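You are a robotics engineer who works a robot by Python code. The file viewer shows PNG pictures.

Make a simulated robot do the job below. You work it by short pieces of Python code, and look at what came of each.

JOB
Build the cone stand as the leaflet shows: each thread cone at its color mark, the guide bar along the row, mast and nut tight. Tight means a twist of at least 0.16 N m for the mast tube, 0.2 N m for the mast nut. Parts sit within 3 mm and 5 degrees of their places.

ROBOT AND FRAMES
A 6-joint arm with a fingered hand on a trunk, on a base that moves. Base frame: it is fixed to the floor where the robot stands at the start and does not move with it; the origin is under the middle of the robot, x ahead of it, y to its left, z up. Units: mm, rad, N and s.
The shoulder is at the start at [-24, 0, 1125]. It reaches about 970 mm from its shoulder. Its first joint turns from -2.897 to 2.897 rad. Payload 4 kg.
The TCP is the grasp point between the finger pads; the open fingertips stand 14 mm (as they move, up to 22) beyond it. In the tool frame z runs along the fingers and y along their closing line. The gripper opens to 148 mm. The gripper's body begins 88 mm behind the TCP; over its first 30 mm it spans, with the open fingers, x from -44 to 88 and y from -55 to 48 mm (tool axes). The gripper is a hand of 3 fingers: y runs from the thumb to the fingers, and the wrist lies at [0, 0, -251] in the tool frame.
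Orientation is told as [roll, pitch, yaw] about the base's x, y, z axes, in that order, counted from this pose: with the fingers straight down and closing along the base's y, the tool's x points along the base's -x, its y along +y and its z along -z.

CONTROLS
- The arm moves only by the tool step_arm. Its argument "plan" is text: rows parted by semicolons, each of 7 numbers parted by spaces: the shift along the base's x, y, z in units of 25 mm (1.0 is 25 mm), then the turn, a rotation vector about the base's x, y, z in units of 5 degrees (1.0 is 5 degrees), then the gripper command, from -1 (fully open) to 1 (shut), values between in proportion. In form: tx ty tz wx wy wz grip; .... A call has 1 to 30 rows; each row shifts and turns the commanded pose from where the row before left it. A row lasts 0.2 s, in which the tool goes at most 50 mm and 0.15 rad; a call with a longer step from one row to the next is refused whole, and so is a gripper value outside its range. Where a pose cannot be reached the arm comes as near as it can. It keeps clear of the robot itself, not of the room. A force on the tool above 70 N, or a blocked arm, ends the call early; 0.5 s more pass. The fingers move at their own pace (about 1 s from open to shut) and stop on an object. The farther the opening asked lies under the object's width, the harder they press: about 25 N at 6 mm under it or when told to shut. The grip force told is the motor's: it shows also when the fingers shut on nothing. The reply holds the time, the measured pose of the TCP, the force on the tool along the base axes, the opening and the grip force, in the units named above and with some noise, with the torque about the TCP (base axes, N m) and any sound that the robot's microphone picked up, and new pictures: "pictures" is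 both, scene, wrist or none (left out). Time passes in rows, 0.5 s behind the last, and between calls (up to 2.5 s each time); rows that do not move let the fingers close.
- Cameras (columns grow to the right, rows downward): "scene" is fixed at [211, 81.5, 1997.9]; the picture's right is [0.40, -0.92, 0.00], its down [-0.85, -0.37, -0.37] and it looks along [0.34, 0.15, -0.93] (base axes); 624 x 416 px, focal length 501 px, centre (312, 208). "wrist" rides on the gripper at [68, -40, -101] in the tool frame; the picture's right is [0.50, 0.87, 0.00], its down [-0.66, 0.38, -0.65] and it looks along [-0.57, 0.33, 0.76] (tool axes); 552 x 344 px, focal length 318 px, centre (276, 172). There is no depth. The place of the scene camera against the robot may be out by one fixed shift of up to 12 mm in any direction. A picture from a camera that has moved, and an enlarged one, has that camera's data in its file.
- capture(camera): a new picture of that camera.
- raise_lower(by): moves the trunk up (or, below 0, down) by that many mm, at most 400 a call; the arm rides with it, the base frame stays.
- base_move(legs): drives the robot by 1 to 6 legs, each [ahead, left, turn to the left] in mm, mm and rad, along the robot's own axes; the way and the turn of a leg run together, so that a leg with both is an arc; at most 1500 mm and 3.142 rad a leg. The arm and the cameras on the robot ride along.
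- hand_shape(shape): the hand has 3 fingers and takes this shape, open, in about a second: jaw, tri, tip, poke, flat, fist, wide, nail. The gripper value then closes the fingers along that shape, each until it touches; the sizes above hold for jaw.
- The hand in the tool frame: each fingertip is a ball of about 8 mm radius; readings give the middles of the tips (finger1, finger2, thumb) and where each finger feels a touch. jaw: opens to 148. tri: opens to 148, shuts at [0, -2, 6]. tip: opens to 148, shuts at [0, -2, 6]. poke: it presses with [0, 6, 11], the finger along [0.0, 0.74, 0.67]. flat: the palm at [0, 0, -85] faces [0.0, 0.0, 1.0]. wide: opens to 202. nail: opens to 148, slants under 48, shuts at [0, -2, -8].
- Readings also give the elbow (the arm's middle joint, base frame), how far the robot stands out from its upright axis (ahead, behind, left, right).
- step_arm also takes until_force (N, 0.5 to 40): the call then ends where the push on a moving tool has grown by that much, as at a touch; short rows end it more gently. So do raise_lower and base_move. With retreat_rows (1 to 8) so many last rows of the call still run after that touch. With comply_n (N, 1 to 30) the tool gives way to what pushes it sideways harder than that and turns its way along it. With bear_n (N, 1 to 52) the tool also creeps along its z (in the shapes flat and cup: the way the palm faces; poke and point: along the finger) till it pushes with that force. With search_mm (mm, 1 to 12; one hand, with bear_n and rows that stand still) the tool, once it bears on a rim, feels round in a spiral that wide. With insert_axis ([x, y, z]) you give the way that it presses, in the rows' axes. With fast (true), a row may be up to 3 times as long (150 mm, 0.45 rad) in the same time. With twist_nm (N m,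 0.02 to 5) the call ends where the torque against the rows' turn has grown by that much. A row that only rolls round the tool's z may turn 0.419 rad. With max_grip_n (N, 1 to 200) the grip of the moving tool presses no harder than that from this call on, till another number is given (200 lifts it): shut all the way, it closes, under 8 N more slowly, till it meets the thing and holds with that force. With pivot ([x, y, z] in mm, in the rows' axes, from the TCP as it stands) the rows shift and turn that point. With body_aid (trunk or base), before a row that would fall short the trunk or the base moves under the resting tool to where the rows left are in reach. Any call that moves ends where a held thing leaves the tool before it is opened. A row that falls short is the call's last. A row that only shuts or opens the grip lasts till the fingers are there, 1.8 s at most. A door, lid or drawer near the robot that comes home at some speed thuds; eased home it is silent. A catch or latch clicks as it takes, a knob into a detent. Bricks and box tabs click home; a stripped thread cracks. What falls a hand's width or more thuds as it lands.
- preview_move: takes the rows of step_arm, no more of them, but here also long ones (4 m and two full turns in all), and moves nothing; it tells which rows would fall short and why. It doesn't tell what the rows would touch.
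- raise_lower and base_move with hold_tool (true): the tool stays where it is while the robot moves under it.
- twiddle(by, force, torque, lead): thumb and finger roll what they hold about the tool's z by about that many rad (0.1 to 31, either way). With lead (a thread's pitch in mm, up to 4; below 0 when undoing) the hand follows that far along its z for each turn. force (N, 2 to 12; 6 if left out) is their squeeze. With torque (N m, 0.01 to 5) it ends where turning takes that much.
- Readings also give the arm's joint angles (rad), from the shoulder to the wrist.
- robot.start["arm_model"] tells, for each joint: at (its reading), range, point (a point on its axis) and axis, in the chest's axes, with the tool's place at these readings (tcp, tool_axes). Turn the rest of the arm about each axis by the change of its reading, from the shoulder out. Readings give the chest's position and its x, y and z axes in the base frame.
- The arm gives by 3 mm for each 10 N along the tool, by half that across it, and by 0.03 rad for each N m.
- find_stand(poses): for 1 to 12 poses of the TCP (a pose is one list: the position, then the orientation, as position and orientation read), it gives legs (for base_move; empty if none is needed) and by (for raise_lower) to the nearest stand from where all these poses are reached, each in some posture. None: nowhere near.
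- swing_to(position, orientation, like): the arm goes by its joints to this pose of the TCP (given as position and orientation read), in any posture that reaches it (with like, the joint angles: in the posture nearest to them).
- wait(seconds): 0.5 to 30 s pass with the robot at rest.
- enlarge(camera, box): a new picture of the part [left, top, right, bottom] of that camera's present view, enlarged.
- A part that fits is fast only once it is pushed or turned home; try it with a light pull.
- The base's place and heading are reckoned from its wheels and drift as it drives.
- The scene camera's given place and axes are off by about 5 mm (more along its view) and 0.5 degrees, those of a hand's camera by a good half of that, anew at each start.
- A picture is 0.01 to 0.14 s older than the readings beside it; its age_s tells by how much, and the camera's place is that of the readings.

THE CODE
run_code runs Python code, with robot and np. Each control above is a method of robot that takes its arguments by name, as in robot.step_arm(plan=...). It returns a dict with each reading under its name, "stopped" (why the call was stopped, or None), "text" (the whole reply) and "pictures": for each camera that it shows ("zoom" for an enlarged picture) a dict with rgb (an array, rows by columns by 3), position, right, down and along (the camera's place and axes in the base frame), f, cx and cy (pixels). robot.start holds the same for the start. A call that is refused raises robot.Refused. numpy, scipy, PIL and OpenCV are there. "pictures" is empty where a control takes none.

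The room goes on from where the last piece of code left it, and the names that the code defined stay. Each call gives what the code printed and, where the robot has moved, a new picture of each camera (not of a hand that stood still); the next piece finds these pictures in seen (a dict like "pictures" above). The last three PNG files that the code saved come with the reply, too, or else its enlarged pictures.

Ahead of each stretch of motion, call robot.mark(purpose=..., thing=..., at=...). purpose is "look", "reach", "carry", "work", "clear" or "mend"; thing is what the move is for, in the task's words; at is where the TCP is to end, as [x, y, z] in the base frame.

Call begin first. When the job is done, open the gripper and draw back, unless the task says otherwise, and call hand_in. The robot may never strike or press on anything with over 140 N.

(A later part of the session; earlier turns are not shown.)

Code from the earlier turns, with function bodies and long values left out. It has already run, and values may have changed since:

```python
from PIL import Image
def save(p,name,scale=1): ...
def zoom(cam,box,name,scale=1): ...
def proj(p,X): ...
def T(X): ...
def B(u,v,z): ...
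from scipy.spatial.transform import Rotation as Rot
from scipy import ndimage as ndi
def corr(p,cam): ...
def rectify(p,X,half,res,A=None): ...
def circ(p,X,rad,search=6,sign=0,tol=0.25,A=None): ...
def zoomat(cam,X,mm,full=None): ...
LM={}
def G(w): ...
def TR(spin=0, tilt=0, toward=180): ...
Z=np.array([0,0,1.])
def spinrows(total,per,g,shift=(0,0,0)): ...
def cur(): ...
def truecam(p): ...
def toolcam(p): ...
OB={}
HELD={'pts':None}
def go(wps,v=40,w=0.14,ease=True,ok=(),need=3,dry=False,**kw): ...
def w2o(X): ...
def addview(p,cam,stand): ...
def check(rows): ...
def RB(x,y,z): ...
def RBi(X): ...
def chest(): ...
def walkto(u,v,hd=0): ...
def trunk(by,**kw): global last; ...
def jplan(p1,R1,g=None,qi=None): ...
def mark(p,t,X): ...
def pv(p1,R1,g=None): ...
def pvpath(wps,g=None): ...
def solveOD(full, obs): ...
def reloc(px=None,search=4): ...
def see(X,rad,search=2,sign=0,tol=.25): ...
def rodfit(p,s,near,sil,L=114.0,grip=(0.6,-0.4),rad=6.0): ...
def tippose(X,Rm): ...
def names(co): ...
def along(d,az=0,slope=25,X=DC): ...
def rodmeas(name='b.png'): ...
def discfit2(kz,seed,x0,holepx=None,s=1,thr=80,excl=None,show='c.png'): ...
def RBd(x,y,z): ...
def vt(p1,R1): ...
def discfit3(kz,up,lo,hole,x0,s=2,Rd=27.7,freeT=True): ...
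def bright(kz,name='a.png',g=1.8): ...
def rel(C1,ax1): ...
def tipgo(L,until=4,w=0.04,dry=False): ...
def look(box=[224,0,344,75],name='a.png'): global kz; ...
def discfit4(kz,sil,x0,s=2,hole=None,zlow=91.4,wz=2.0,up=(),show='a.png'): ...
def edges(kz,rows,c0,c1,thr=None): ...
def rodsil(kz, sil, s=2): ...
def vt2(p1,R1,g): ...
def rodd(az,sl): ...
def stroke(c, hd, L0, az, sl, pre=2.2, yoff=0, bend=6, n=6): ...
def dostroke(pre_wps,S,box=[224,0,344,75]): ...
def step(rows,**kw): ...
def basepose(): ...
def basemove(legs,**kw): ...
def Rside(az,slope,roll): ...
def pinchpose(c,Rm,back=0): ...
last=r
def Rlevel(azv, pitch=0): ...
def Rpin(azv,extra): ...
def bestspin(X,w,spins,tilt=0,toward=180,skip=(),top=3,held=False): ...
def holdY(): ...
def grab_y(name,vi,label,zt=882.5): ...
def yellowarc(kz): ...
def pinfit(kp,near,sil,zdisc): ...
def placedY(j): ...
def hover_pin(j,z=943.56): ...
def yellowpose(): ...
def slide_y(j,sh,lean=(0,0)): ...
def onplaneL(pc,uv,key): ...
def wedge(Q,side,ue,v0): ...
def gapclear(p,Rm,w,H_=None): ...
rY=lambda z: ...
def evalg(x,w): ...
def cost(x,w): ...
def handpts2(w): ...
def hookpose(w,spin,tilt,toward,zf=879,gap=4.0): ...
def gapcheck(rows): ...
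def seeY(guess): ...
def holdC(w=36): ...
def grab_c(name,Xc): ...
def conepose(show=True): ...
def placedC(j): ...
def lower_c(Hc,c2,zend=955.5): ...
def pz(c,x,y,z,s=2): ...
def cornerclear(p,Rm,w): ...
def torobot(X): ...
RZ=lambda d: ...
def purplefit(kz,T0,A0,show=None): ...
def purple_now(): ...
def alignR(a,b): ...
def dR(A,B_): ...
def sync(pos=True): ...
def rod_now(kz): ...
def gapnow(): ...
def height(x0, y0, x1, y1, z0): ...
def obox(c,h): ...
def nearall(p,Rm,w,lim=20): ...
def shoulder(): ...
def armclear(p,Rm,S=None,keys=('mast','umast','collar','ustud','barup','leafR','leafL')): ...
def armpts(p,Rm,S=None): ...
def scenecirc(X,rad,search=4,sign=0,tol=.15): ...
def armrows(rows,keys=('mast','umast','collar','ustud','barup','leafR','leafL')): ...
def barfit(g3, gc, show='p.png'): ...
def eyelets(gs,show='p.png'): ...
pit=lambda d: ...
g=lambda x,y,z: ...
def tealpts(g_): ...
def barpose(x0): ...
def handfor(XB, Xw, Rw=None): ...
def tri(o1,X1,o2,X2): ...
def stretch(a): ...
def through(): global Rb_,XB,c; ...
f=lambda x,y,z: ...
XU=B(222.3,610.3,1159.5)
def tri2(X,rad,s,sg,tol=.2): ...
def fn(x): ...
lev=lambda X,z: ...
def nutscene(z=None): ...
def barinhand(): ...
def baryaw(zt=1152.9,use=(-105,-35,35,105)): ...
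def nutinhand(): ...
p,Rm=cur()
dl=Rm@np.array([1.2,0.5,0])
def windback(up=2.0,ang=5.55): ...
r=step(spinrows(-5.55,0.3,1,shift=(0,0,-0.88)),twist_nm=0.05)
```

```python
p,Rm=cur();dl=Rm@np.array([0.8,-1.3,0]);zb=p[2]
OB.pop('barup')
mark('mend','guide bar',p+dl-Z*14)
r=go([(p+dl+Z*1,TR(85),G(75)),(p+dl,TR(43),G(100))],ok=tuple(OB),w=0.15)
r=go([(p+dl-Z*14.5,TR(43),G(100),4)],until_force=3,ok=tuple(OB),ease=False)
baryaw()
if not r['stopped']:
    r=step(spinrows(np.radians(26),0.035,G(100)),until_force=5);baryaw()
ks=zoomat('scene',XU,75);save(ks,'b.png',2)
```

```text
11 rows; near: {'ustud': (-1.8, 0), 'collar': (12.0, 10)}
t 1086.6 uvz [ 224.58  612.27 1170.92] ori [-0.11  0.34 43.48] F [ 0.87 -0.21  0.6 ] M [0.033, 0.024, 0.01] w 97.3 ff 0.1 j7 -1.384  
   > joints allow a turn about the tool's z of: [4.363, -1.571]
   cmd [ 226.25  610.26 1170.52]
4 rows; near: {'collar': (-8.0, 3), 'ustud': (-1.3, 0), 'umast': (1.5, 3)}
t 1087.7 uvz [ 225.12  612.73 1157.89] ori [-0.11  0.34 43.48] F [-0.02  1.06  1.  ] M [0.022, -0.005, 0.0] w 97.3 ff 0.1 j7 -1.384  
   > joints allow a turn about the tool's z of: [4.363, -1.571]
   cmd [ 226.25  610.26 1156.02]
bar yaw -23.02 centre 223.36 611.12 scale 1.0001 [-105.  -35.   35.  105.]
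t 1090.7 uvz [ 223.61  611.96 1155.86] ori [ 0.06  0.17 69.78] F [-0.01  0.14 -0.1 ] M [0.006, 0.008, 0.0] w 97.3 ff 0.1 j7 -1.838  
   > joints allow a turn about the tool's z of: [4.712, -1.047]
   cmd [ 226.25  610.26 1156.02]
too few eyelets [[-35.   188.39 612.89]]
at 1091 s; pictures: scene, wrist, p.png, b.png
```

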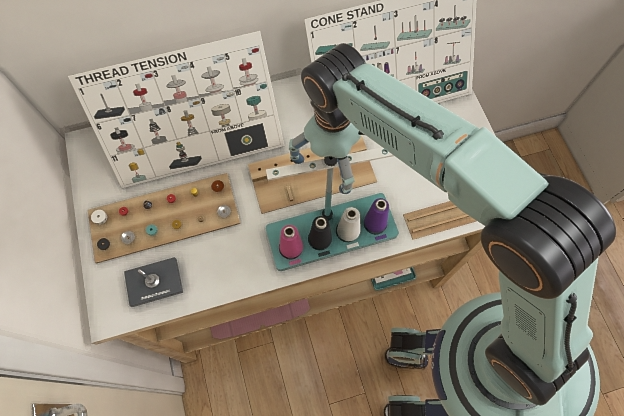

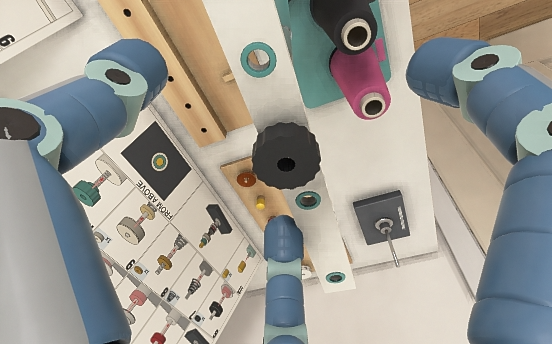

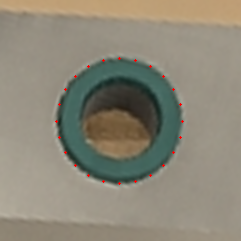

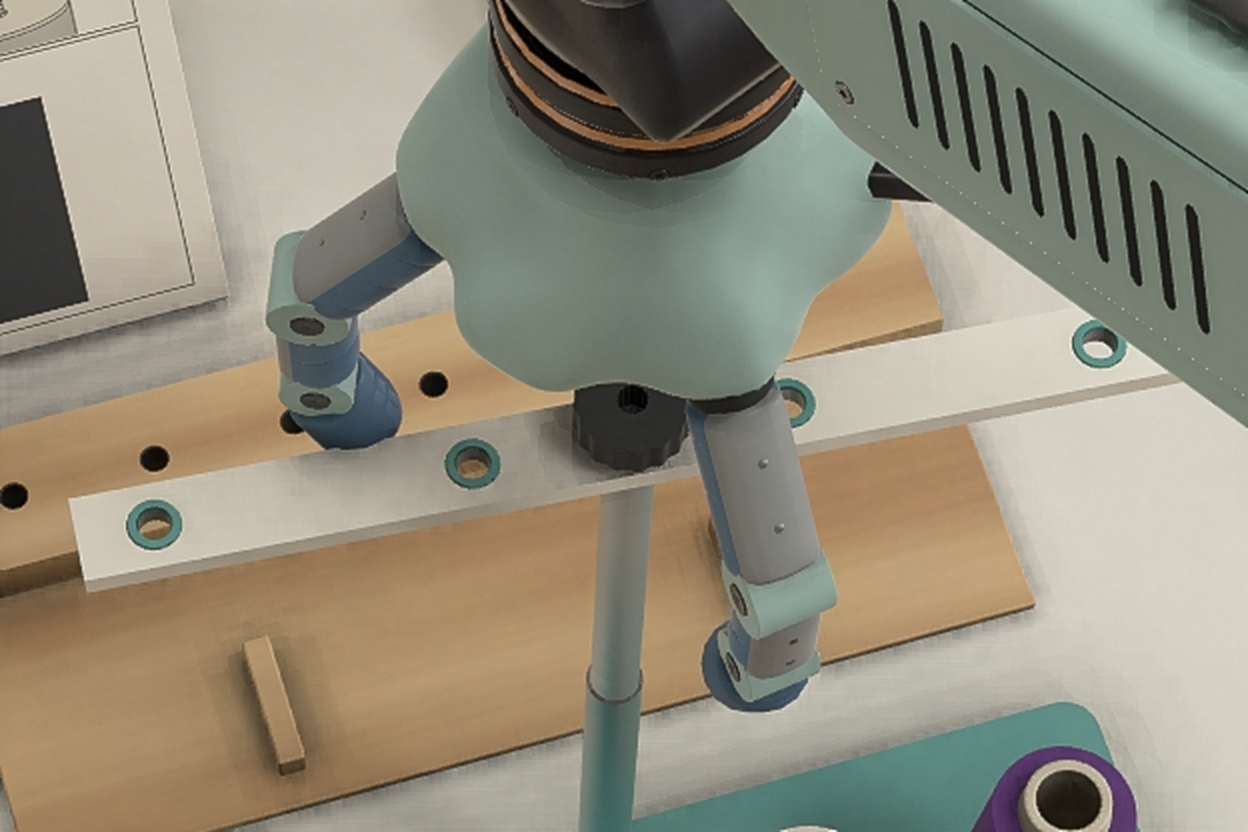

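```python
HELD['pts']=None;HELD['w']=0
BYAW=[-3.5];baryaw()
def nutphase():
    kz=robot.enlarge(camera='wrist',box=[225,115,345,200])['pictures']['zoom'];cw=corr(truecam(kz),'wrist');p,Rm=cur();zt=1167.3
    Xq,rn,en,dbg=circ(cw,B(225.5,609.5,zt),3.35,4,1,.15);im,n=rectify(cw,Xq,15,0.05);g_=im.astype(float).mean(2)
    a=np.linspace(0,2*np.pi,480,endpoint=False);rs=np.arange(2.9,3.8,0.02)
    pr=ndi.map_coordinates(ndi.gaussian_filter(g_,1),[n-rs[None]*np.sin(a)[:,None]/0.05,n+rs[None]*np.cos(a)[:,None]/0.05],order=1);re_=rs[np.gradient(pr,axis=1).argmax(1)]
    z16=np.sum((re_-ndi.uniform_filter1d(re_,30,mode='wrap'))*np.exp(16j*a));print('nut',T(Xq),round(rn,2),'knurl phase',np.degrees(np.angle(z16)/16).round(1),'amp',(abs(z16)/240).round(3));Image.fromarray(im).save('a.png')
nutphase()
r=step(spinrows(np.radians(4.0-BYAW[0]),0.025,G(100)),until_force=5);BYAW=[4.];baryaw();nutphase()
```

```text
bar yaw -3.66 centre 223.32 610.64 scale 0.9999 [-105.  -35.]
nut [ 226.9   610.02 1167.3 ] 3.37 knurl phase -9.6 amp 0.09
t 1092.2 uvz [ 225.19  612.82 1156.7 ] ori [-0.06  0.23 77.17] F [-0.88  0.35  0.5 ] M [-0.005, -0.022, -0.02] w 97.3 ff 0.0 j7 -1.97  
   > joints allow a turn about the tool's z of: [4.887, -1.047]
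   cmd [ 226.25  610.26 1156.02]
bar yaw 2.66 centre 223.49 610.59 scale 0.9998 [-105.  -35.]
nut [ 227.07  608.75 1167.3 ] 3.32 knurl phase -9.6 amp 0.087
at 1092 s; pictures: scene, wrist, p.png, a.png
```

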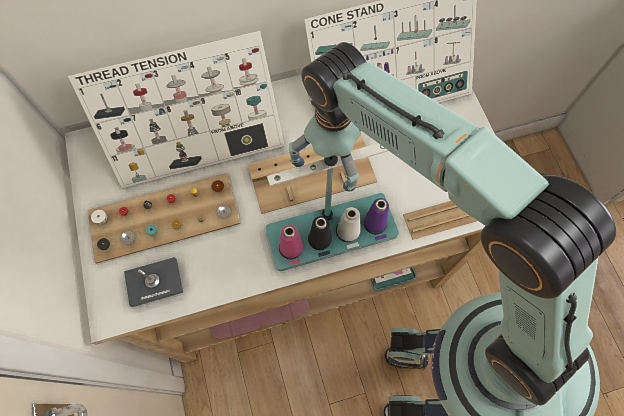

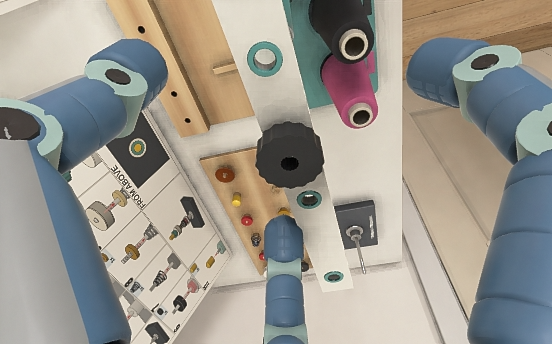

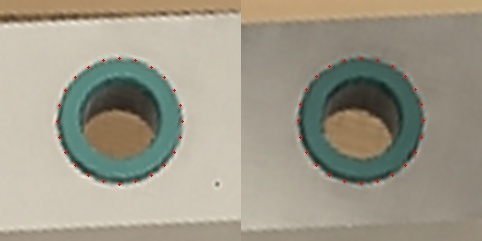

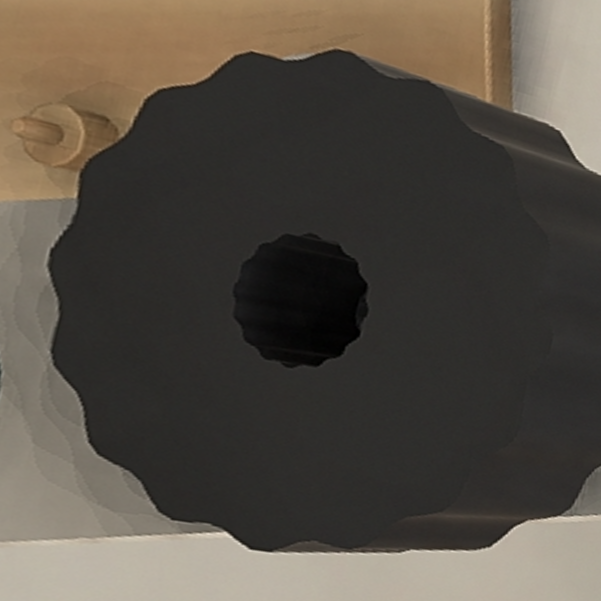

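```python
p,Rm=cur();sp0=np.degrees(Rot.from_matrix(Rm@TR(0).T).as_rotvec()[2]);print(sp0)
mark('reach','mast nut',np.r_[p[:2],1169.7])
r=go([(p+Z*1,TR(sp0-3),G(100),2),(np.r_[p[:2],1170.5],TR(sp0-4),G(100),5),(np.r_[p[:2],1170.0],TR(118),G(33),5)],ok=tuple(OB),w=0.14,ease=False)
N_=nutinhand();Bc=barinhand();baryaw()
o=toolcam(seen['wrist'])['position']
for z in (2,2.6,3.2): print(z,o+(N_-o)*(z-o[2])/(N_[2]-o[2]))
```

```text
76.66482862922052
9 rows; near: {'ustud': (8.6, 8), 'collar': (13.2, 8)}
t 1094.4 uvz [ 223.85  612.23 1172.07] ori [  0.     0.23 118.65] F [ 0.18 -0.41  0.3 ] M [0.014, 0.001, 0.04] w 40.2 ff 8.6 j7 -2.691  
   > joints allow a turn about the tool's z of: [5.585, -0.175]
   cmd [ 226.25  610.26 1170.  ]
nut hole in tool [ 2.12 -1.06  1.  ] 3.273 0.047
eyelets [-35, 35] bar centre in tool [ 0.09  1.08 17.97]
bar yaw 2.84 centre 223.49 610.6 scale 0.9998 [-105.  105.]
2 [ 1.52 -0.68  2.  ]
2.6 [ 1.16 -0.44  2.6 ]
3.2 [ 0.8  -0.21  3.2 ]
at 1094 s; pictures: scene, wrist, a.png, p.png
```

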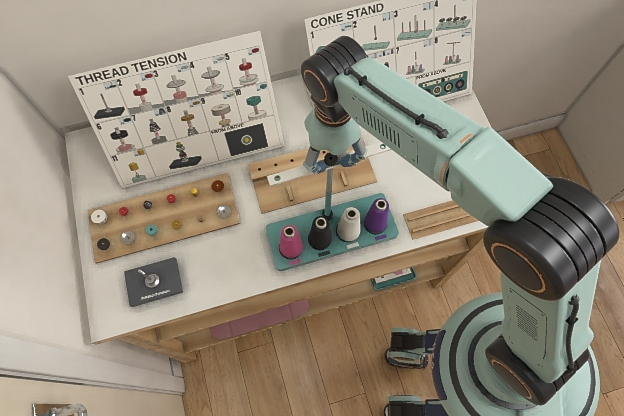

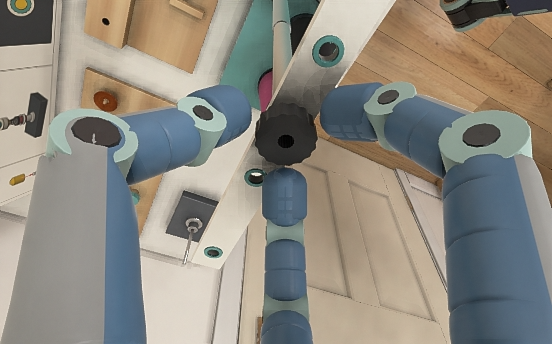

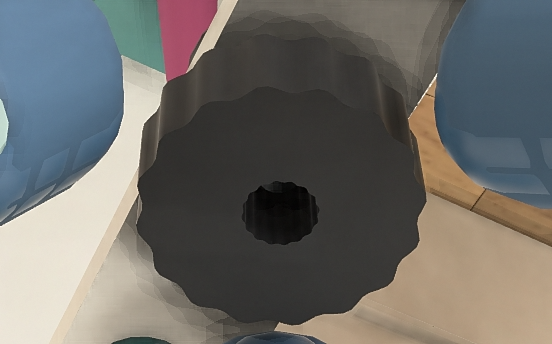

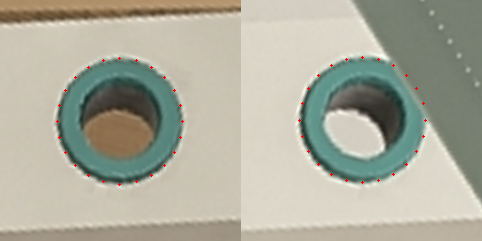

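```python
mark('work','mast nut',cur()[0]-Z*3)
r=step([[0,0,-1.8/25,0,0,0,G(33)],[0,0,0,0,0,0,1],[0,0,0,0,0,0,1],[0,0,-0.5/25,0,0,0,1]]);nutinhand();baryaw();TOT=0
for k in range(5):
    r=step(spinrows(-1.0,0.17,1,shift=(0,0,-0.16)),twist_nm=0.05);baryaw();TOT+=1
    if r['stopped'] or BYAW[0]<-1.5: break
print(TOT)
```

```text
t 1095.6 uvz [ 224.54  612.04 1169.31] ori [  0.06   0.17 118.53] F [-0.32  0.4   0.3 ] M [0.027, 0.017, -0.02] w 29.2 ff 14.6 j7 -2.688  
   > touch: [[12.8, 5.5, 4.0], [-9.7, 6.9, 3.8], [-0.9, -12.8, 4.1]]
   > joints allow a turn about the tool's z of: [5.585, -0.175]
   cmd [ 226.25  610.26 1167.7 ]
nut hole in tool [ 1.1  -0.59  1.  ] 3.359 0.052
too few eyelets [[-105.    119.09  605.74]]
t 1097.2 uvz [ 224.32  611.27 1168.7 ] ori [-0.17  0.11 61.3 ] F [0.7  0.06 1.9 ] M [-0.009, 0.021, 0.01] w 28.3 ff 14.2 j7 -1.691  
   > touch: [[11.6, 4.2, 4.1], [-10.5, 6.4, 4.3], [-0.4, -13.5, 3.9]]
   > joints allow a turn about the tool's z of: [4.712, -1.222]
   cmd [ 226.25  610.26 1167.54]
bar yaw 1.72 centre 224.17 610.62 scale 0.9988 [-105.  -35.   35.  105.]
t 1098.7 uvz [ 224.88  612.1  1168.86] ori [-0.06 -0.06  3.83] F [ 0.14 -1.55 -1.1 ] M [0.001, -0.014, 0.0] w 28.3 ff 13.6 j7 -0.693  
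   > touch: [[12.1, 6.7, 4.2], [-9.7, 6.7, 3.3], [-1.6, -12.6, 3.9]]
   > joints allow a turn about the tool's z of: [3.665, -2.269]
   cmd [ 226.25  610.26 1167.38]
bar yaw 0.81 centre 224.0 610.02 scale 0.999 [-105.  105.]
t 1100.2 uvz [ 223.55  612.4  1168.26] ori [  0.     0.   -53.75] F [-0.45  0.24  3.4 ] M [0.009, -0.021, 0.01] w 28.3 ff 13.9 j7 0.314  
   > touch: [[10.8, 5.7, 4.1], [-10.4, 7.1, 3.7], [-1.4, -13.7, 4.2]]
   > joints allow a turn about the tool's z of: [2.618, -3.316]
   cmd [ 226.25  610.26 1167.22]
bar yaw -1.39 centre 223.18 610.26 scale 1.0001 [-105.  -35.  105.]
t 1101.8 uvz [ 223.75  611.91 1168.25] ori [   0.06   -0.06 -110.71] F [-0.87  0.21  0.3 ] M [0.035, 0.01, -0.01] w 28.3 ff 13.9 j7 1.311  
   > touch: [[11.2, 5.3, 4.2], [-9.9, 6.0, 4.4], [-1.3, -12.9, 3.4]]
   > joints allow a turn about the tool's z of: [1.571, -4.189]
   cmd [ 226.25  610.26 1167.06]
bar yaw -2.33 centre 222.89 609.81 scale 1.0004 [-105.  105.]
4
at 1102 s; pictures: scene, wrist, a.png, p.png
```

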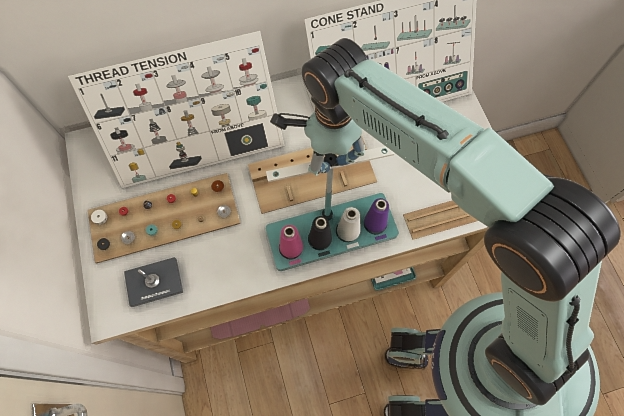

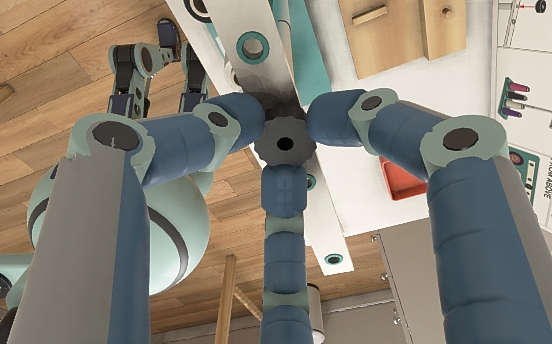

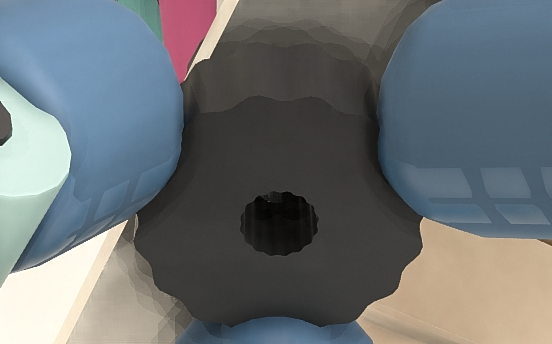

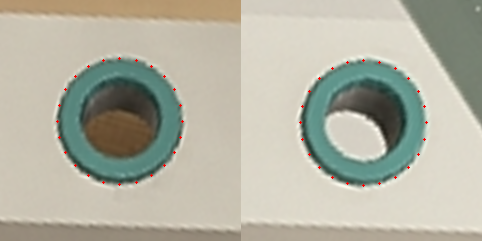

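```python
r=step(spinrows(-1.55,0.17,1,shift=(0,0,-0.25)),twist_nm=0.05);baryaw()
if not r['stopped']:
    N_,Bc=windback(0.9)
```

```text
t 1104.2 uvz [ 224.44  612.35 1168.73] ori [  0.06   0.17 160.42] F [ 0.14  0.01 -0.5 ] M [-0.028, -0.003, 0.01] w 28.3 ff 14.3 j7 2.862  
   > touch: [[11.6, 5.4, 4.2], [-10.5, 7.4, 3.6], [-1.2, -13.2, 4.2]]
   > joints allow a turn about the tool's z of: [0.0, -5.76]
   cmd [ 226.25  610.26 1166.81]
bar yaw -4.96 centre 223.54 611.07 scale 0.9996 [-105.  -35.   35.  105.]
t 1108.4 uvz [ 224.04  612.66 1169.28] ori [ -0.06   0.29 118.65] F [ 0.35  0.88 -0.1 ] M [0.031, -0.026, 0.0] w 32.8 ff 0.1 j7 -2.69  
   > joints allow a turn about the tool's z of: [5.585, -0.175]
   cmd [ 226.25  610.26 1167.71]
nut hole in tool [ 0.76 -0.95  1.  ] 3.319 0.044
eyelets [-35, 35] bar centre in tool [-0.55  0.68 15.83]
bar yaw -4.93 centre 223.06 611.14 scale 1.0001 [-105.  105.]
at 1108 s; pictures: scene, wrist, a.png, p.png
```

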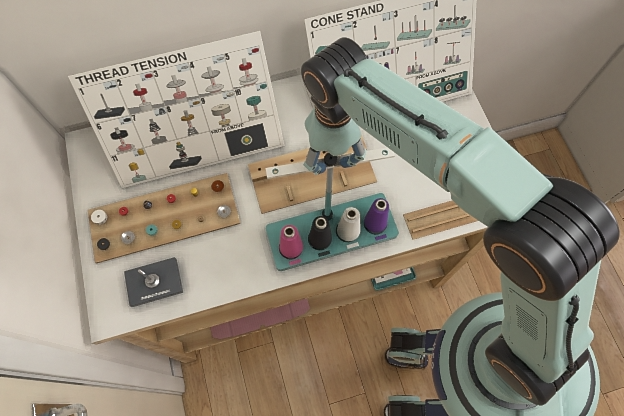

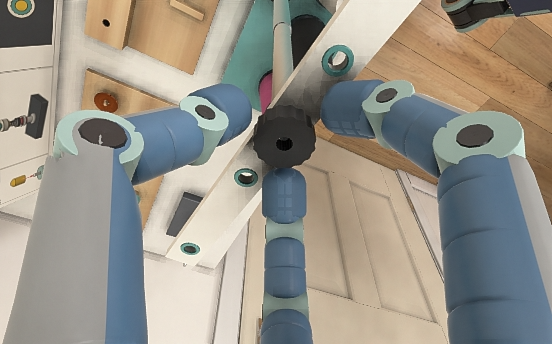

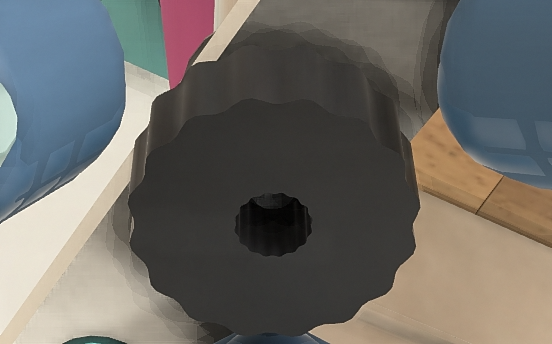

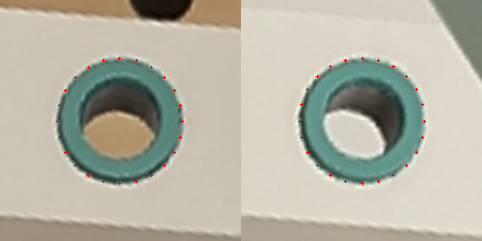

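```python
def stroke(ang=5.55,tw=0.05):
    r=step([[0,0,0,0,0,0,1],[0,0,0,0,0,0,1]])
    r=step(spinrows(-ang,0.25,1,shift=(0,0,-ang*0.16)),twist_nm=tw);baryaw();return r
r=stroke()
if not r['stopped']: N_,Bc=windback(0.7)
```

```text
t 1109.3 uvz [ 224.16  612.98 1168.95] ori [  0.06   0.17 118.53] F [-0.42 -0.04  0.  ] M [0.041, 0.018, 0.02] w 20.7 ff 9.4 j7 -2.69  
   > mean force: [0.06, 0.12, 0.33]
   > touch: [[10.3, 6.0, 6.4], [-10.8, 6.6, 5.8], [0.2, -13.4, 5.3]]
   > joints allow a turn about the tool's z of: [5.585, -0.175]
   cmd [ 226.25  610.26 1167.71]
t 1114.4 uvz [ 224.05  612.07 1169.96] ori [  0.23   0.23 160.3 ] F [0.27 0.95 0.2 ] M [-0.001, 0.014, 0.04] w 21.0 ff 9.6 j7 2.864  
   > touch: [[11.5, 6.1, 4.5], [-11.0, 6.2, 6.0], [0.0, -12.7, 5.8]]
   > joints allow a turn about the tool's z of: [0.0, -5.76]
   cmd [ 226.25  610.26 1166.82]
bar yaw -15.76 centre 223.79 612.45 scale 1.0008 [-35.  35. 105.]
t 1118.7 uvz [ 223.43  612.15 1169.75] ori [  0.23   0.4  118.48] F [-0.5  -0.75 -0.5 ] M [-0.005, -0.022, -0.05] w 31.6 ff 0.0 j7 -2.686  
   > joints allow a turn about the tool's z of: [5.585, -0.175]
   cmd [ 226.25  610.26 1167.52]
nut hole in tool [ 1.16 -0.58  1.  ] 3.313 0.045
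eyelets [-35, 35] bar centre in tool [ 0.43 -0.81 15.32]
bar yaw -16.11 centre 223.69 612.44 scale 1.0009 [-105.  105.]
at 1119 s; pictures: scene, wrist, a.png, p.png
```

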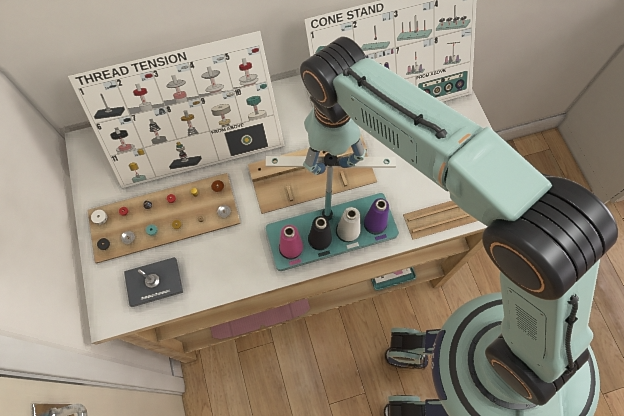

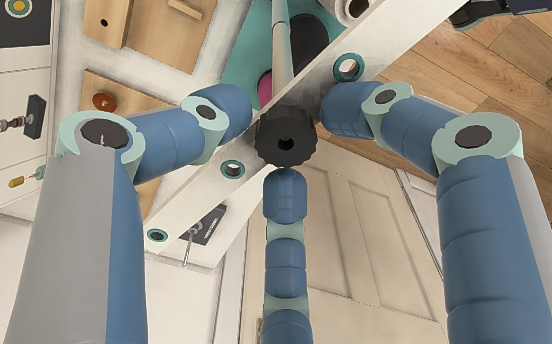

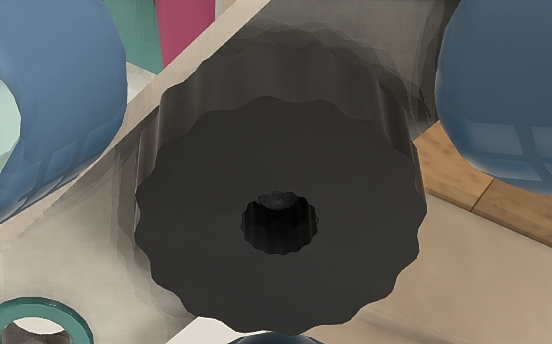

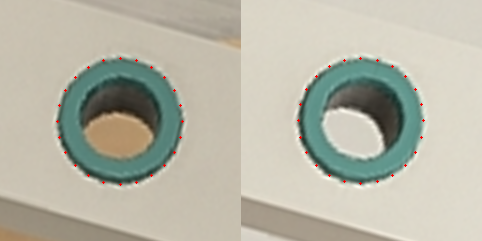

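```python
ks=zoomat('scene',B(223,611,1022),12);save(ks,'a.png',2);cs=corr(ks,'scene')
Xq,rad,e,dbg=circ(cs,B(222.8,610.5,1022),7,3,0,.08);print('tube top',T(Xq),rad,e)
k2=zoomat('scene',B(223,611,880),14);save(k2,'b.png',2)
w_=robot.capture(camera='wrist')['pictures']['wrist'];k3=zoom('wrist',[240,0,340,100],'c.png',2)
```

```text
tube top [ 223.32  610.82 1022.  ] 6.974080313832575 0.022123419555834075
at 1119 s; pictures: a.png, b.png, c.png
```

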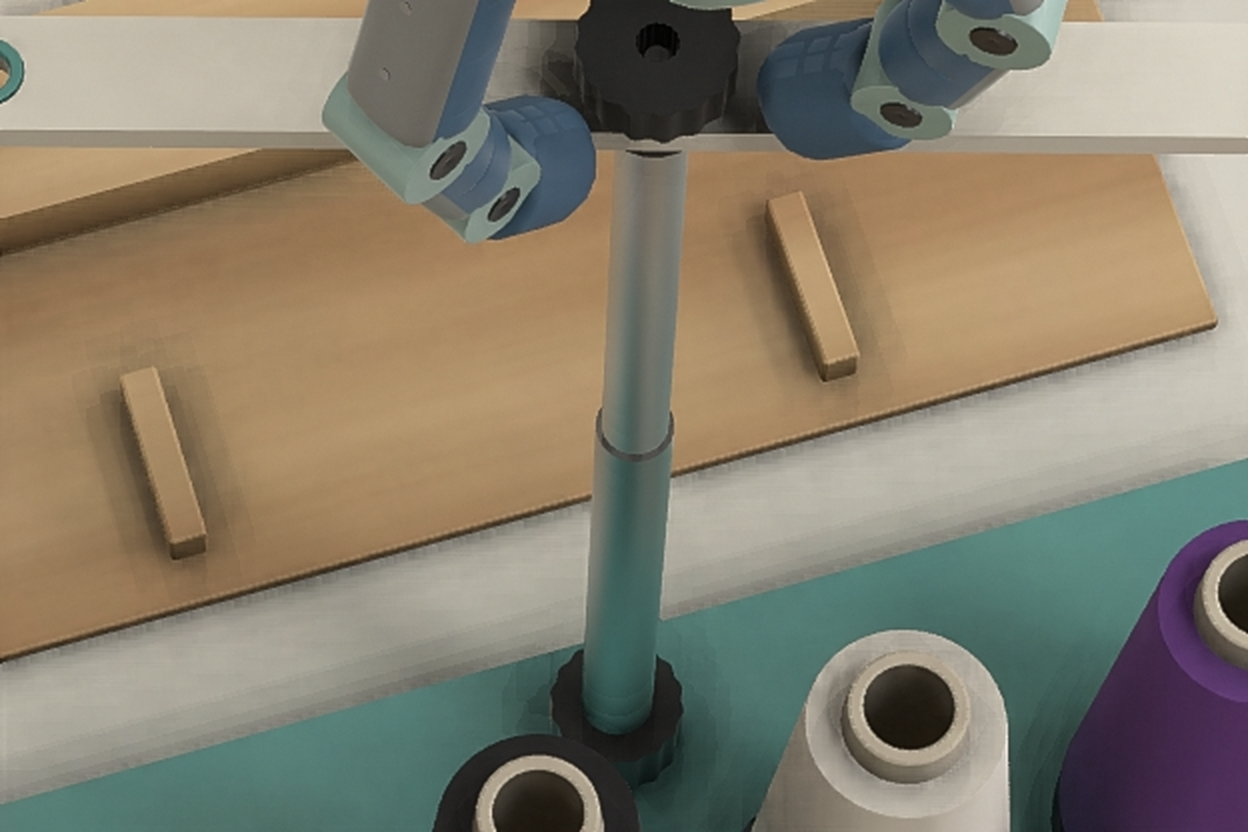

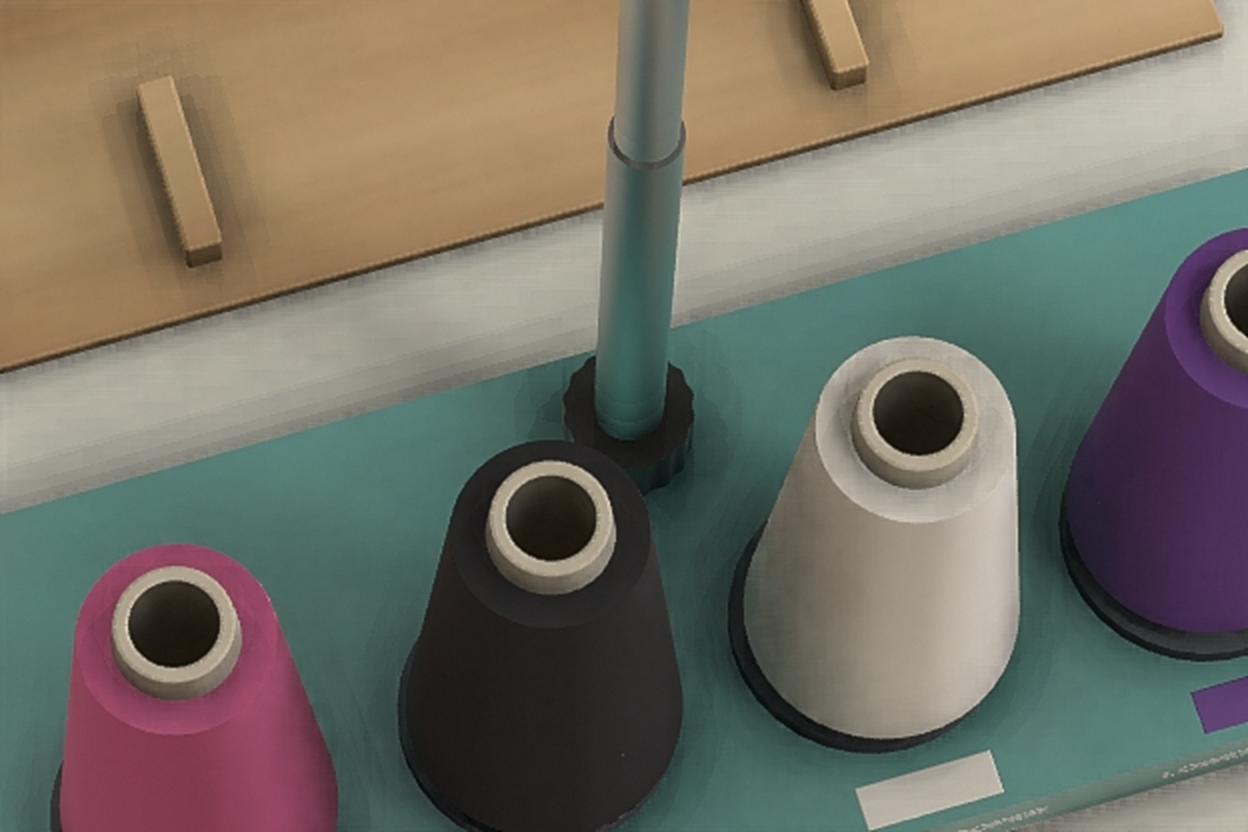

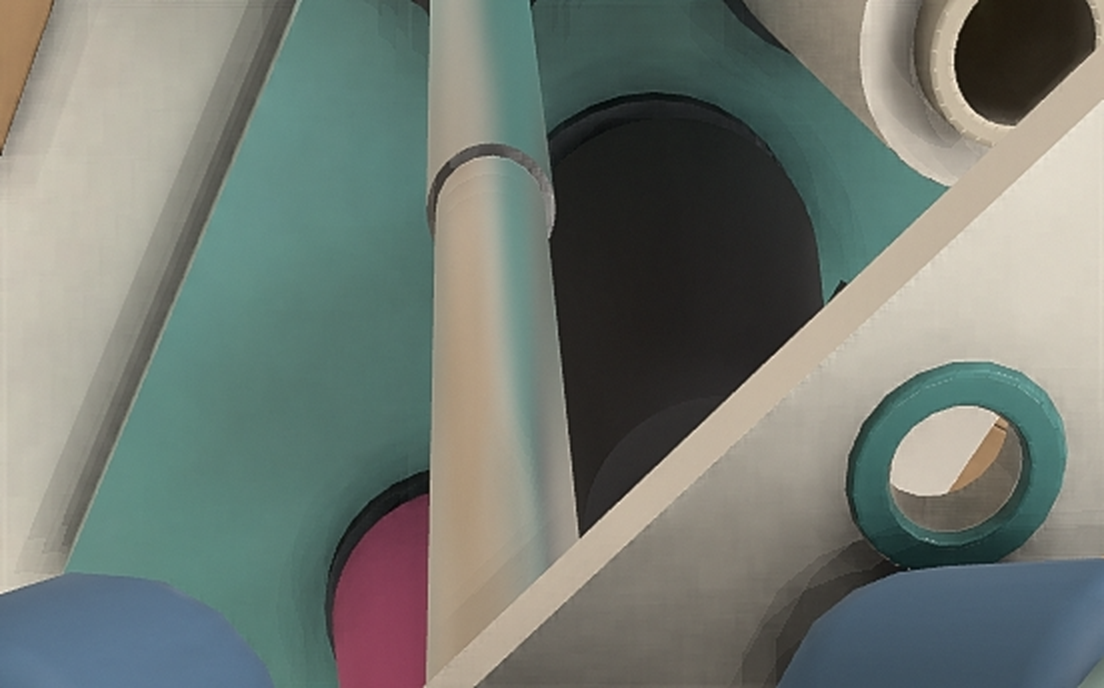

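```python
mark('work','mast nut',cur()[0])
r=step([[0,0,0,0,0,0,1],[0,0,0,0,0,0,1]],max_grip_n=14)
print(r['force'],r['wrist_torque'],r['grip_width'],r['fingertips'])
r=step(spinrows(-5.55,0.25,1),twist_nm=0.05,bear_n=2.0)
print(r['text'])
baryaw()
```

```text
t 1119.8 uvz [ 223.62  611.95 1169.39] ori [  0.17   0.46 118.19] F [ 0.77  0.14 -0.8 ] M [0.013, 0.015, 0.01] w 22.3 ff 14.3 j7 -2.681  
   > mean force: [-0.04, -0.07, 0.34]
   > touch: [[10.8, 6.6, 5.5], [-11.2, 6.8, 6.3], [1.1, -12.3, 5.4]]
   > joints allow a turn about the tool's z of: [5.585, -0.175]
   cmd [ 226.25  610.26 1167.52]
[0.6, -0.5, -0.8] [0.02, 0.0, 0.01] 22.3 [[15.8, 9.0, 5.1], [-16.1, 9.1, 5.6], [-0.2, -16.6, 4.5]]
t 1124.9 uvz [ 224.6   612.27 1166.71] ori [  0.    -0.11 160.19] F [-0.31 -0.52  3.2 ] M [0.008, -0.006, 0.04] w 22.3 ff 13.9 j7 2.862  
   > touch: [[11.0, 6.3, 5.3], [-10.7, 6.7, 4.8], [-1.3, -11.6, 5.5]]
   > joints allow a turn about the tool's z of: [0.0, -5.76]
   cmd [ 226.25  610.26 1166.71]
clock: 1124.9
position: [611.7, 223.3, 1165.9]
orientation: [0.0, -0.002, 2.969]
force: [-0.6, -0.1, 3.2]
wrist_torque: [0.0, -0.01, 0.04]
grip_width: 22.3
finger_force: 13.9
shape: jaw
fingertips: [[15.3, 8.6, 4.9], [-15.7, 9.4, 4.6], [-0.2, -16.6, 4.5]]
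touch: [[11.0, 6.3, 5.3], [-10.7, 6.7, 4.8], [-1.3, -11.6, 5.5]]
joint angles: [0.785, 0.19, 0.0, 1.59, 0.093, 1.274, 2.862]
elbow: [465.4, -89.4, 1482.1]
joints allow a turn about the tool's z of: [0.0, -5.76]
trunk travel left (down, up): [-282.0, 35.0]
robot x, y, heading: [426.3, -207.2, 1.928]
stands out: [396.0, 272.0, 345.0, 430.0]
chest position: [446.5, -253.3, 1137.3]
chest axes: [[-0.3465, 0.9298, -0.124], [-0.9371, -0.3492, -0.0001], [-0.0434, 0.1161, 0.9923]]
too few eyelets []
at 1125 s; pictures: scene, wrist, 4787_zoom.png, 4789_zoom.png, 4791_zoom.png
```

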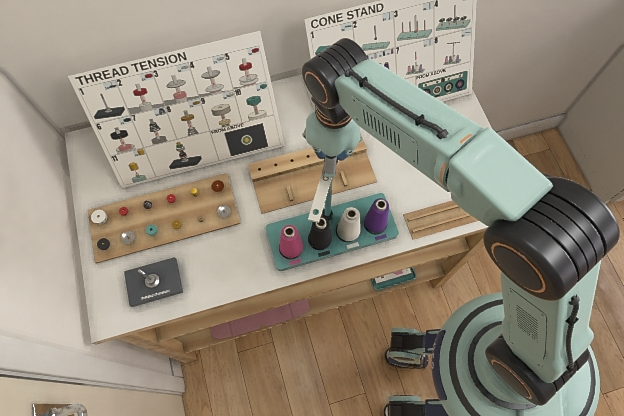

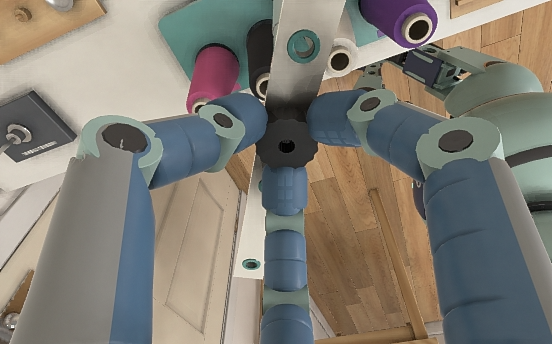

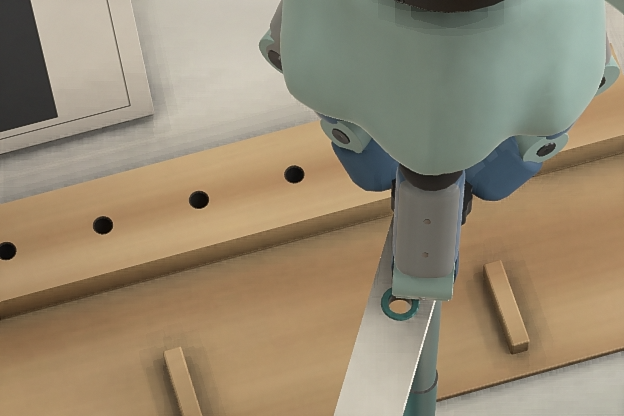

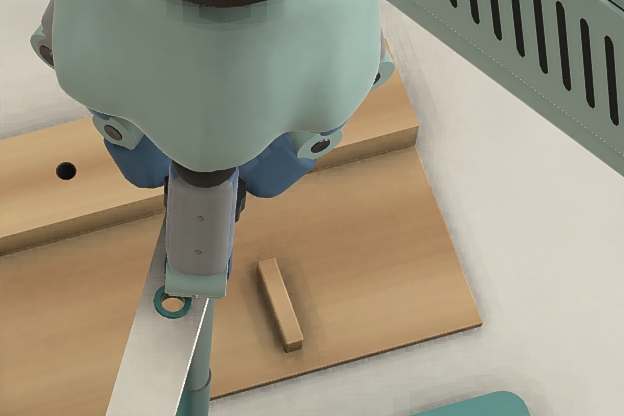

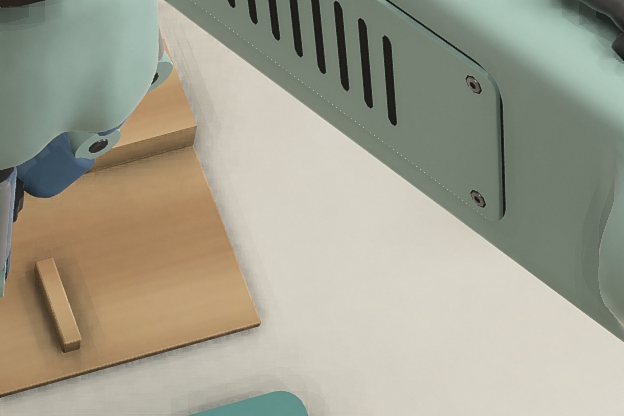

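```python
fs=corr(robot.capture(camera='scene')['pictures']['scene'],'scene')
import inspect
def onplane(cam,px,py,z):
    d=cam['along']+cam['right']*(px-cam['cx'])/cam['f']+cam['down']*(py-cam['cy'])/cam['f'];o=cam['position'];return o+d*(z-o[2])/d[2]
X=onplane(fs,315,215,1152.9);t=T(X);print(t,np.degrees(np.arctan2(t[1]-610.5,t[0]-223)),np.hypot(t[0]-223,t[1]-610.5))
BYAW[0]=np.degrees(np.arctan2(t[1]-610.5,t[0]-223))
baryaw()
N_=nutinhand();Bc=barinhand()
kz=robot.enlarge(camera='wrist',box=[205,75,365,205])['pictures']['zoom'];save(kz,'b.png',1)
```

```text
[ 165.92  515.97 1152.9 ] -121.12726707596778 110.42713515274569
too few eyelets [[105.   169.18 521.32]]
nut hole in tool [0.25 0.44 1.  ] 3.36 0.045
eyelets seen [-35]
at 1125 s; pictures: p.png, a.png, b.png
```

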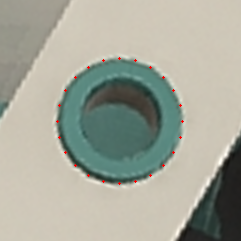

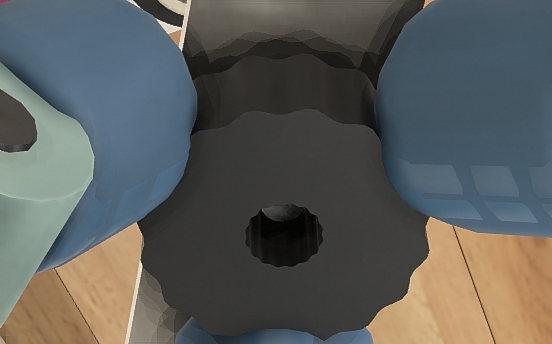

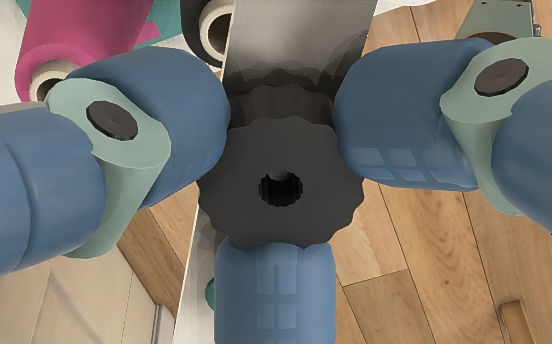

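```python
BYAW[0]=-121.1
mark('work','mast nut',cur()[0]+np.array([0,0,3.0]))
N_,Bc=windback(up=3.0)
print(last['text'])
```

```text
t 1129.4 uvz [ 223.65  611.73 1169.89] ori [  0.17   0.23 118.25] F [ 0.46  0.4  -0.4 ] M [-0.036, 0.004, 0.01] w 34.1 ff 0.0 j7 -2.686  
   > joints allow a turn about the tool's z of: [5.585, -0.175]
   cmd [ 226.25  610.26 1169.71]
nut hole in tool [ 2.28 -0.8   1.  ] 3.282 0.048
eyelets [-35, 35] bar centre in tool [-0.22 -0.21 16.7 ]
too few eyelets [[ 35.   204.76 581.37]]
clock: 1129.4
position: [611.2, 223.1, 1169.4]
orientation: [0.003, 0.004, 2.237]
force: [0.6, -0.1, -0.4]
wrist_torque: [-0.02, 0.03, 0.01]
grip_width: 34.1
finger_force: 0.0
shape: jaw
fingertips: [[21.2, 11.5, 6.0], [-20.6, 12.6, 6.4], [0.0, -24.2, 5.2]]
joint angles: [0.784, 0.192, 0.0, 1.58, 0.089, 1.288, -2.686]
elbow: [465.8, -85.6, 1482.6]
joints allow a turn about the tool's z of: [5.585, -0.175]
trunk travel left (down, up): [-282.0, 35.0]
robot x, y, heading: [426.3, -207.2, 1.928]
stands out: [394.0, 272.0, 345.0, 404.0]
chest position: [446.5, -253.2, 1137.3]
chest axes: [[-0.3465, 0.9298, -0.1241], [-0.9371, -0.3492, 0.0], [-0.0433, 0.1163, 0.9923]]
at 1129 s; pictures: scene, wrist, a.png, p.png
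```

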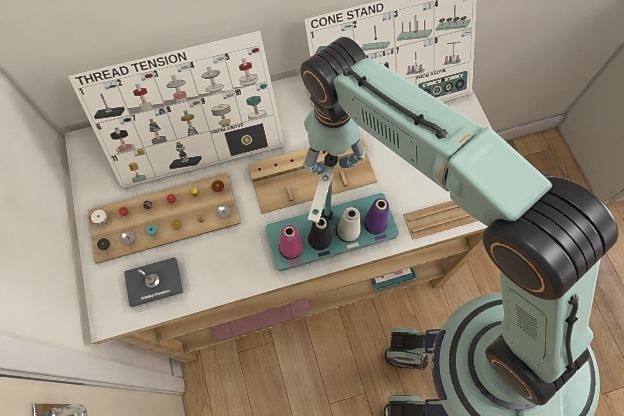

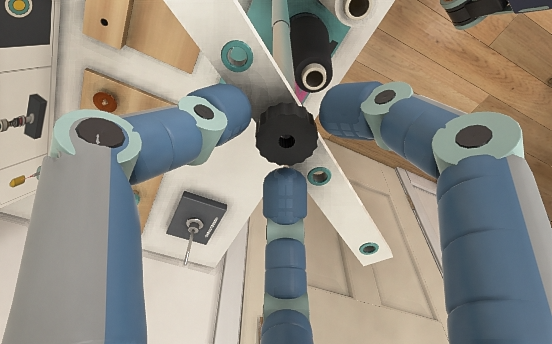

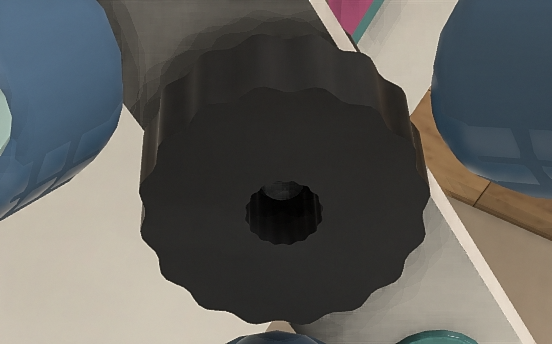

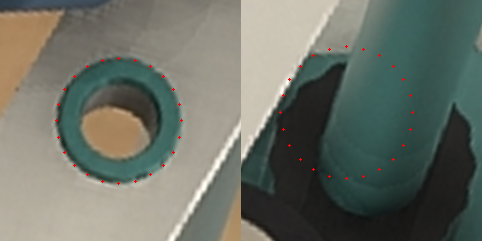

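```python
z_=zoomat('scene',B(223,610.5,1158),22);save(z_,'a.png',1)
```

```text
at 1129 s; pictures: a.png
```

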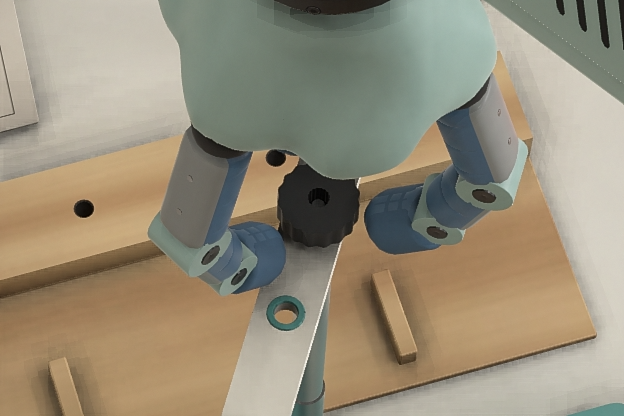

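```python
mark('work','mast nut',cur()[0]+np.array([0,0,-1.6]))
r=step([[0,0,-1.6/25,0,0,0,G(33)],[0,0,0,0,0,0,1],[0,0,0,0,0,0,1]],max_grip_n=14)
print(r['force'],r['wrist_torque'],r['grip_width'],r['fingertips'])
r=step(spinrows(-3.6,0.12,1,shift=(0,0,-0.3)),twist_nm=0.06)
print(r['text'])
```

```text
t 1130.9 uvz [ 223.54  612.93 1166.44] ori [  0.17   0.23 118.13] F [ 0.09 -0.21  0.2 ] M [0.033, 0.024, 0.03] w 23.5 ff 14.6 j7 -2.684  
   > mean force: [-0.15, 0.29, -0.03]
   > touch: [[10.8, 6.0, 4.5], [-10.8, 6.2, 5.4], [0.2, -13.2, 4.9]]
   > joints allow a turn about the tool's z of: [5.585, -0.175]
   cmd [ 226.25  610.26 1168.11]
[-0.1, -0.2, 0.2] [0.04, -0.01, 0.03] 23.5 [[16.0, 8.8, 4.5], [-15.3, 9.0, 5.3], [0.2, -18.1, 5.6]]
Traceback (most recent call last):
  File "code349", line 4, in <module>
    r=step(spinrows(-3.6,0.12,1,shift=(0,0,-0.3)),twist_nm=0.06)
  File "code171", line 3, in step
    r=_step0(rows,**kw)
  File "code117", line 20, in step
    r=robot.step_arm(plan=fmt(rows),**kw);last=r;GR['g']=rows[-1][6];A=np.array(rows)
Refused: the rows must be a list of 1 to 30 entries
at 1131 s; pictures: scene, wrist
```

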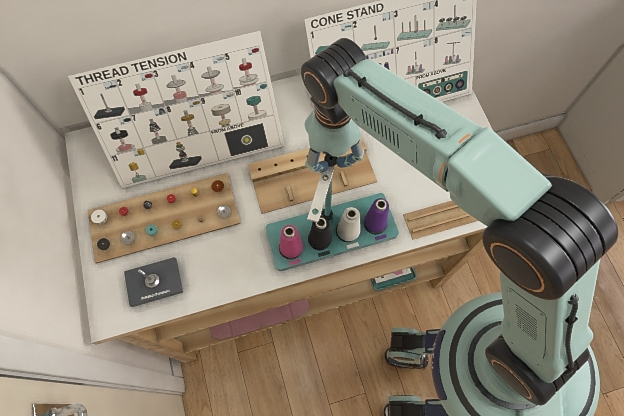

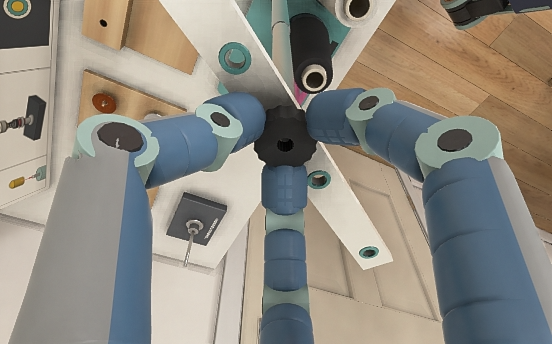

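```python
N_=nutinhand();Bc=barinhand()
```

```text
nut hole in tool [ 0.57 -0.44  1.  ] 3.366 0.051
eyelets [-35, 35] bar centre in tool [-0.3  -0.85 13.93]
at 1131 s; pictures: a.png
```

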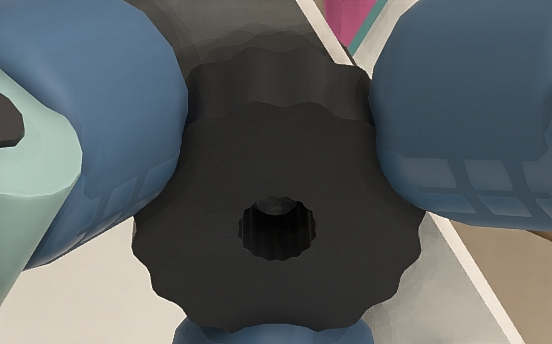

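```python
r=step(spinrows(-3.5,0.12,1),twist_nm=0.06)
print(r['text'])
def findbar():
    fs=corr(robot.capture(camera='scene')['pictures']['scene'],'scene');im=fs['rgb'].astype(float);best=[]
    for a in np.arange(-180,180,1.0):
        ss=np.r_[np.arange(50,92,4),116,119];P=np.array([proj(fs,B(223+s*np.cos(np.radians(a)),610.3+s*np.sin(np.radians(a)),1152.4)) for s in ss])
        best.append(np.mean([im[int(round(p[1])),int(round(p[0]))].min() for p in P]))
    return best
```

```text
t 1137.3 uvz [ 224.13  613.09 1166.57] ori [ -0.06   0.23 -82.46] F [-0.74 -0.42 -0.4 ] M [0.008, -0.006, 0.01] w 23.6 ff 13.7 j7 0.812  
   > touch: [[10.9, 6.5, 4.4], [-11.0, 5.9, 4.9], [-0.2, -13.0, 5.8]]
   > joints allow a turn about the tool's z of: [2.094, -3.665]
   cmd [ 226.25  610.26 1168.11]
clock: 1137.3
position: [612.9, 224.6, 1165.0]
orientation: [-0.001, 0.004, -1.266]
force: [-0.8, 0.3, -0.4]
wrist_torque: [0.0, -0.01, 0.01]
grip_width: 23.6
finger_force: 13.7
shape: jaw
fingertips: [[16.1, 8.2, 4.3], [-15.3, 9.0, 5.3], [0.2, -18.1, 5.6]]
touch: [[10.9, 6.5, 4.4], [-11.0, 5.9, 4.9], [-0.2, -13.0, 5.8]]
joint angles: [0.787, 0.188, 0.0, 1.592, 0.096, 1.272, 0.812]
elbow: [465.4, -86.8, 1482.2]
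joints allow a turn about the tool's z of: [2.094, -3.665]
trunk travel left (down, up): [-282.0, 35.0]
robot x, y, heading: [426.3, -207.2, 1.928]
stands out: [433.0, 272.0, 345.0, 376.0]
chest position: [446.5, -253.2, 1137.3]
chest axes: [[-0.3465, 0.9298, -0.1241], [-0.9371, -0.3492, 0.0], [-0.0433, 0.1163, 0.9923]]
at 1137 s; pictures: scene, wrist
```

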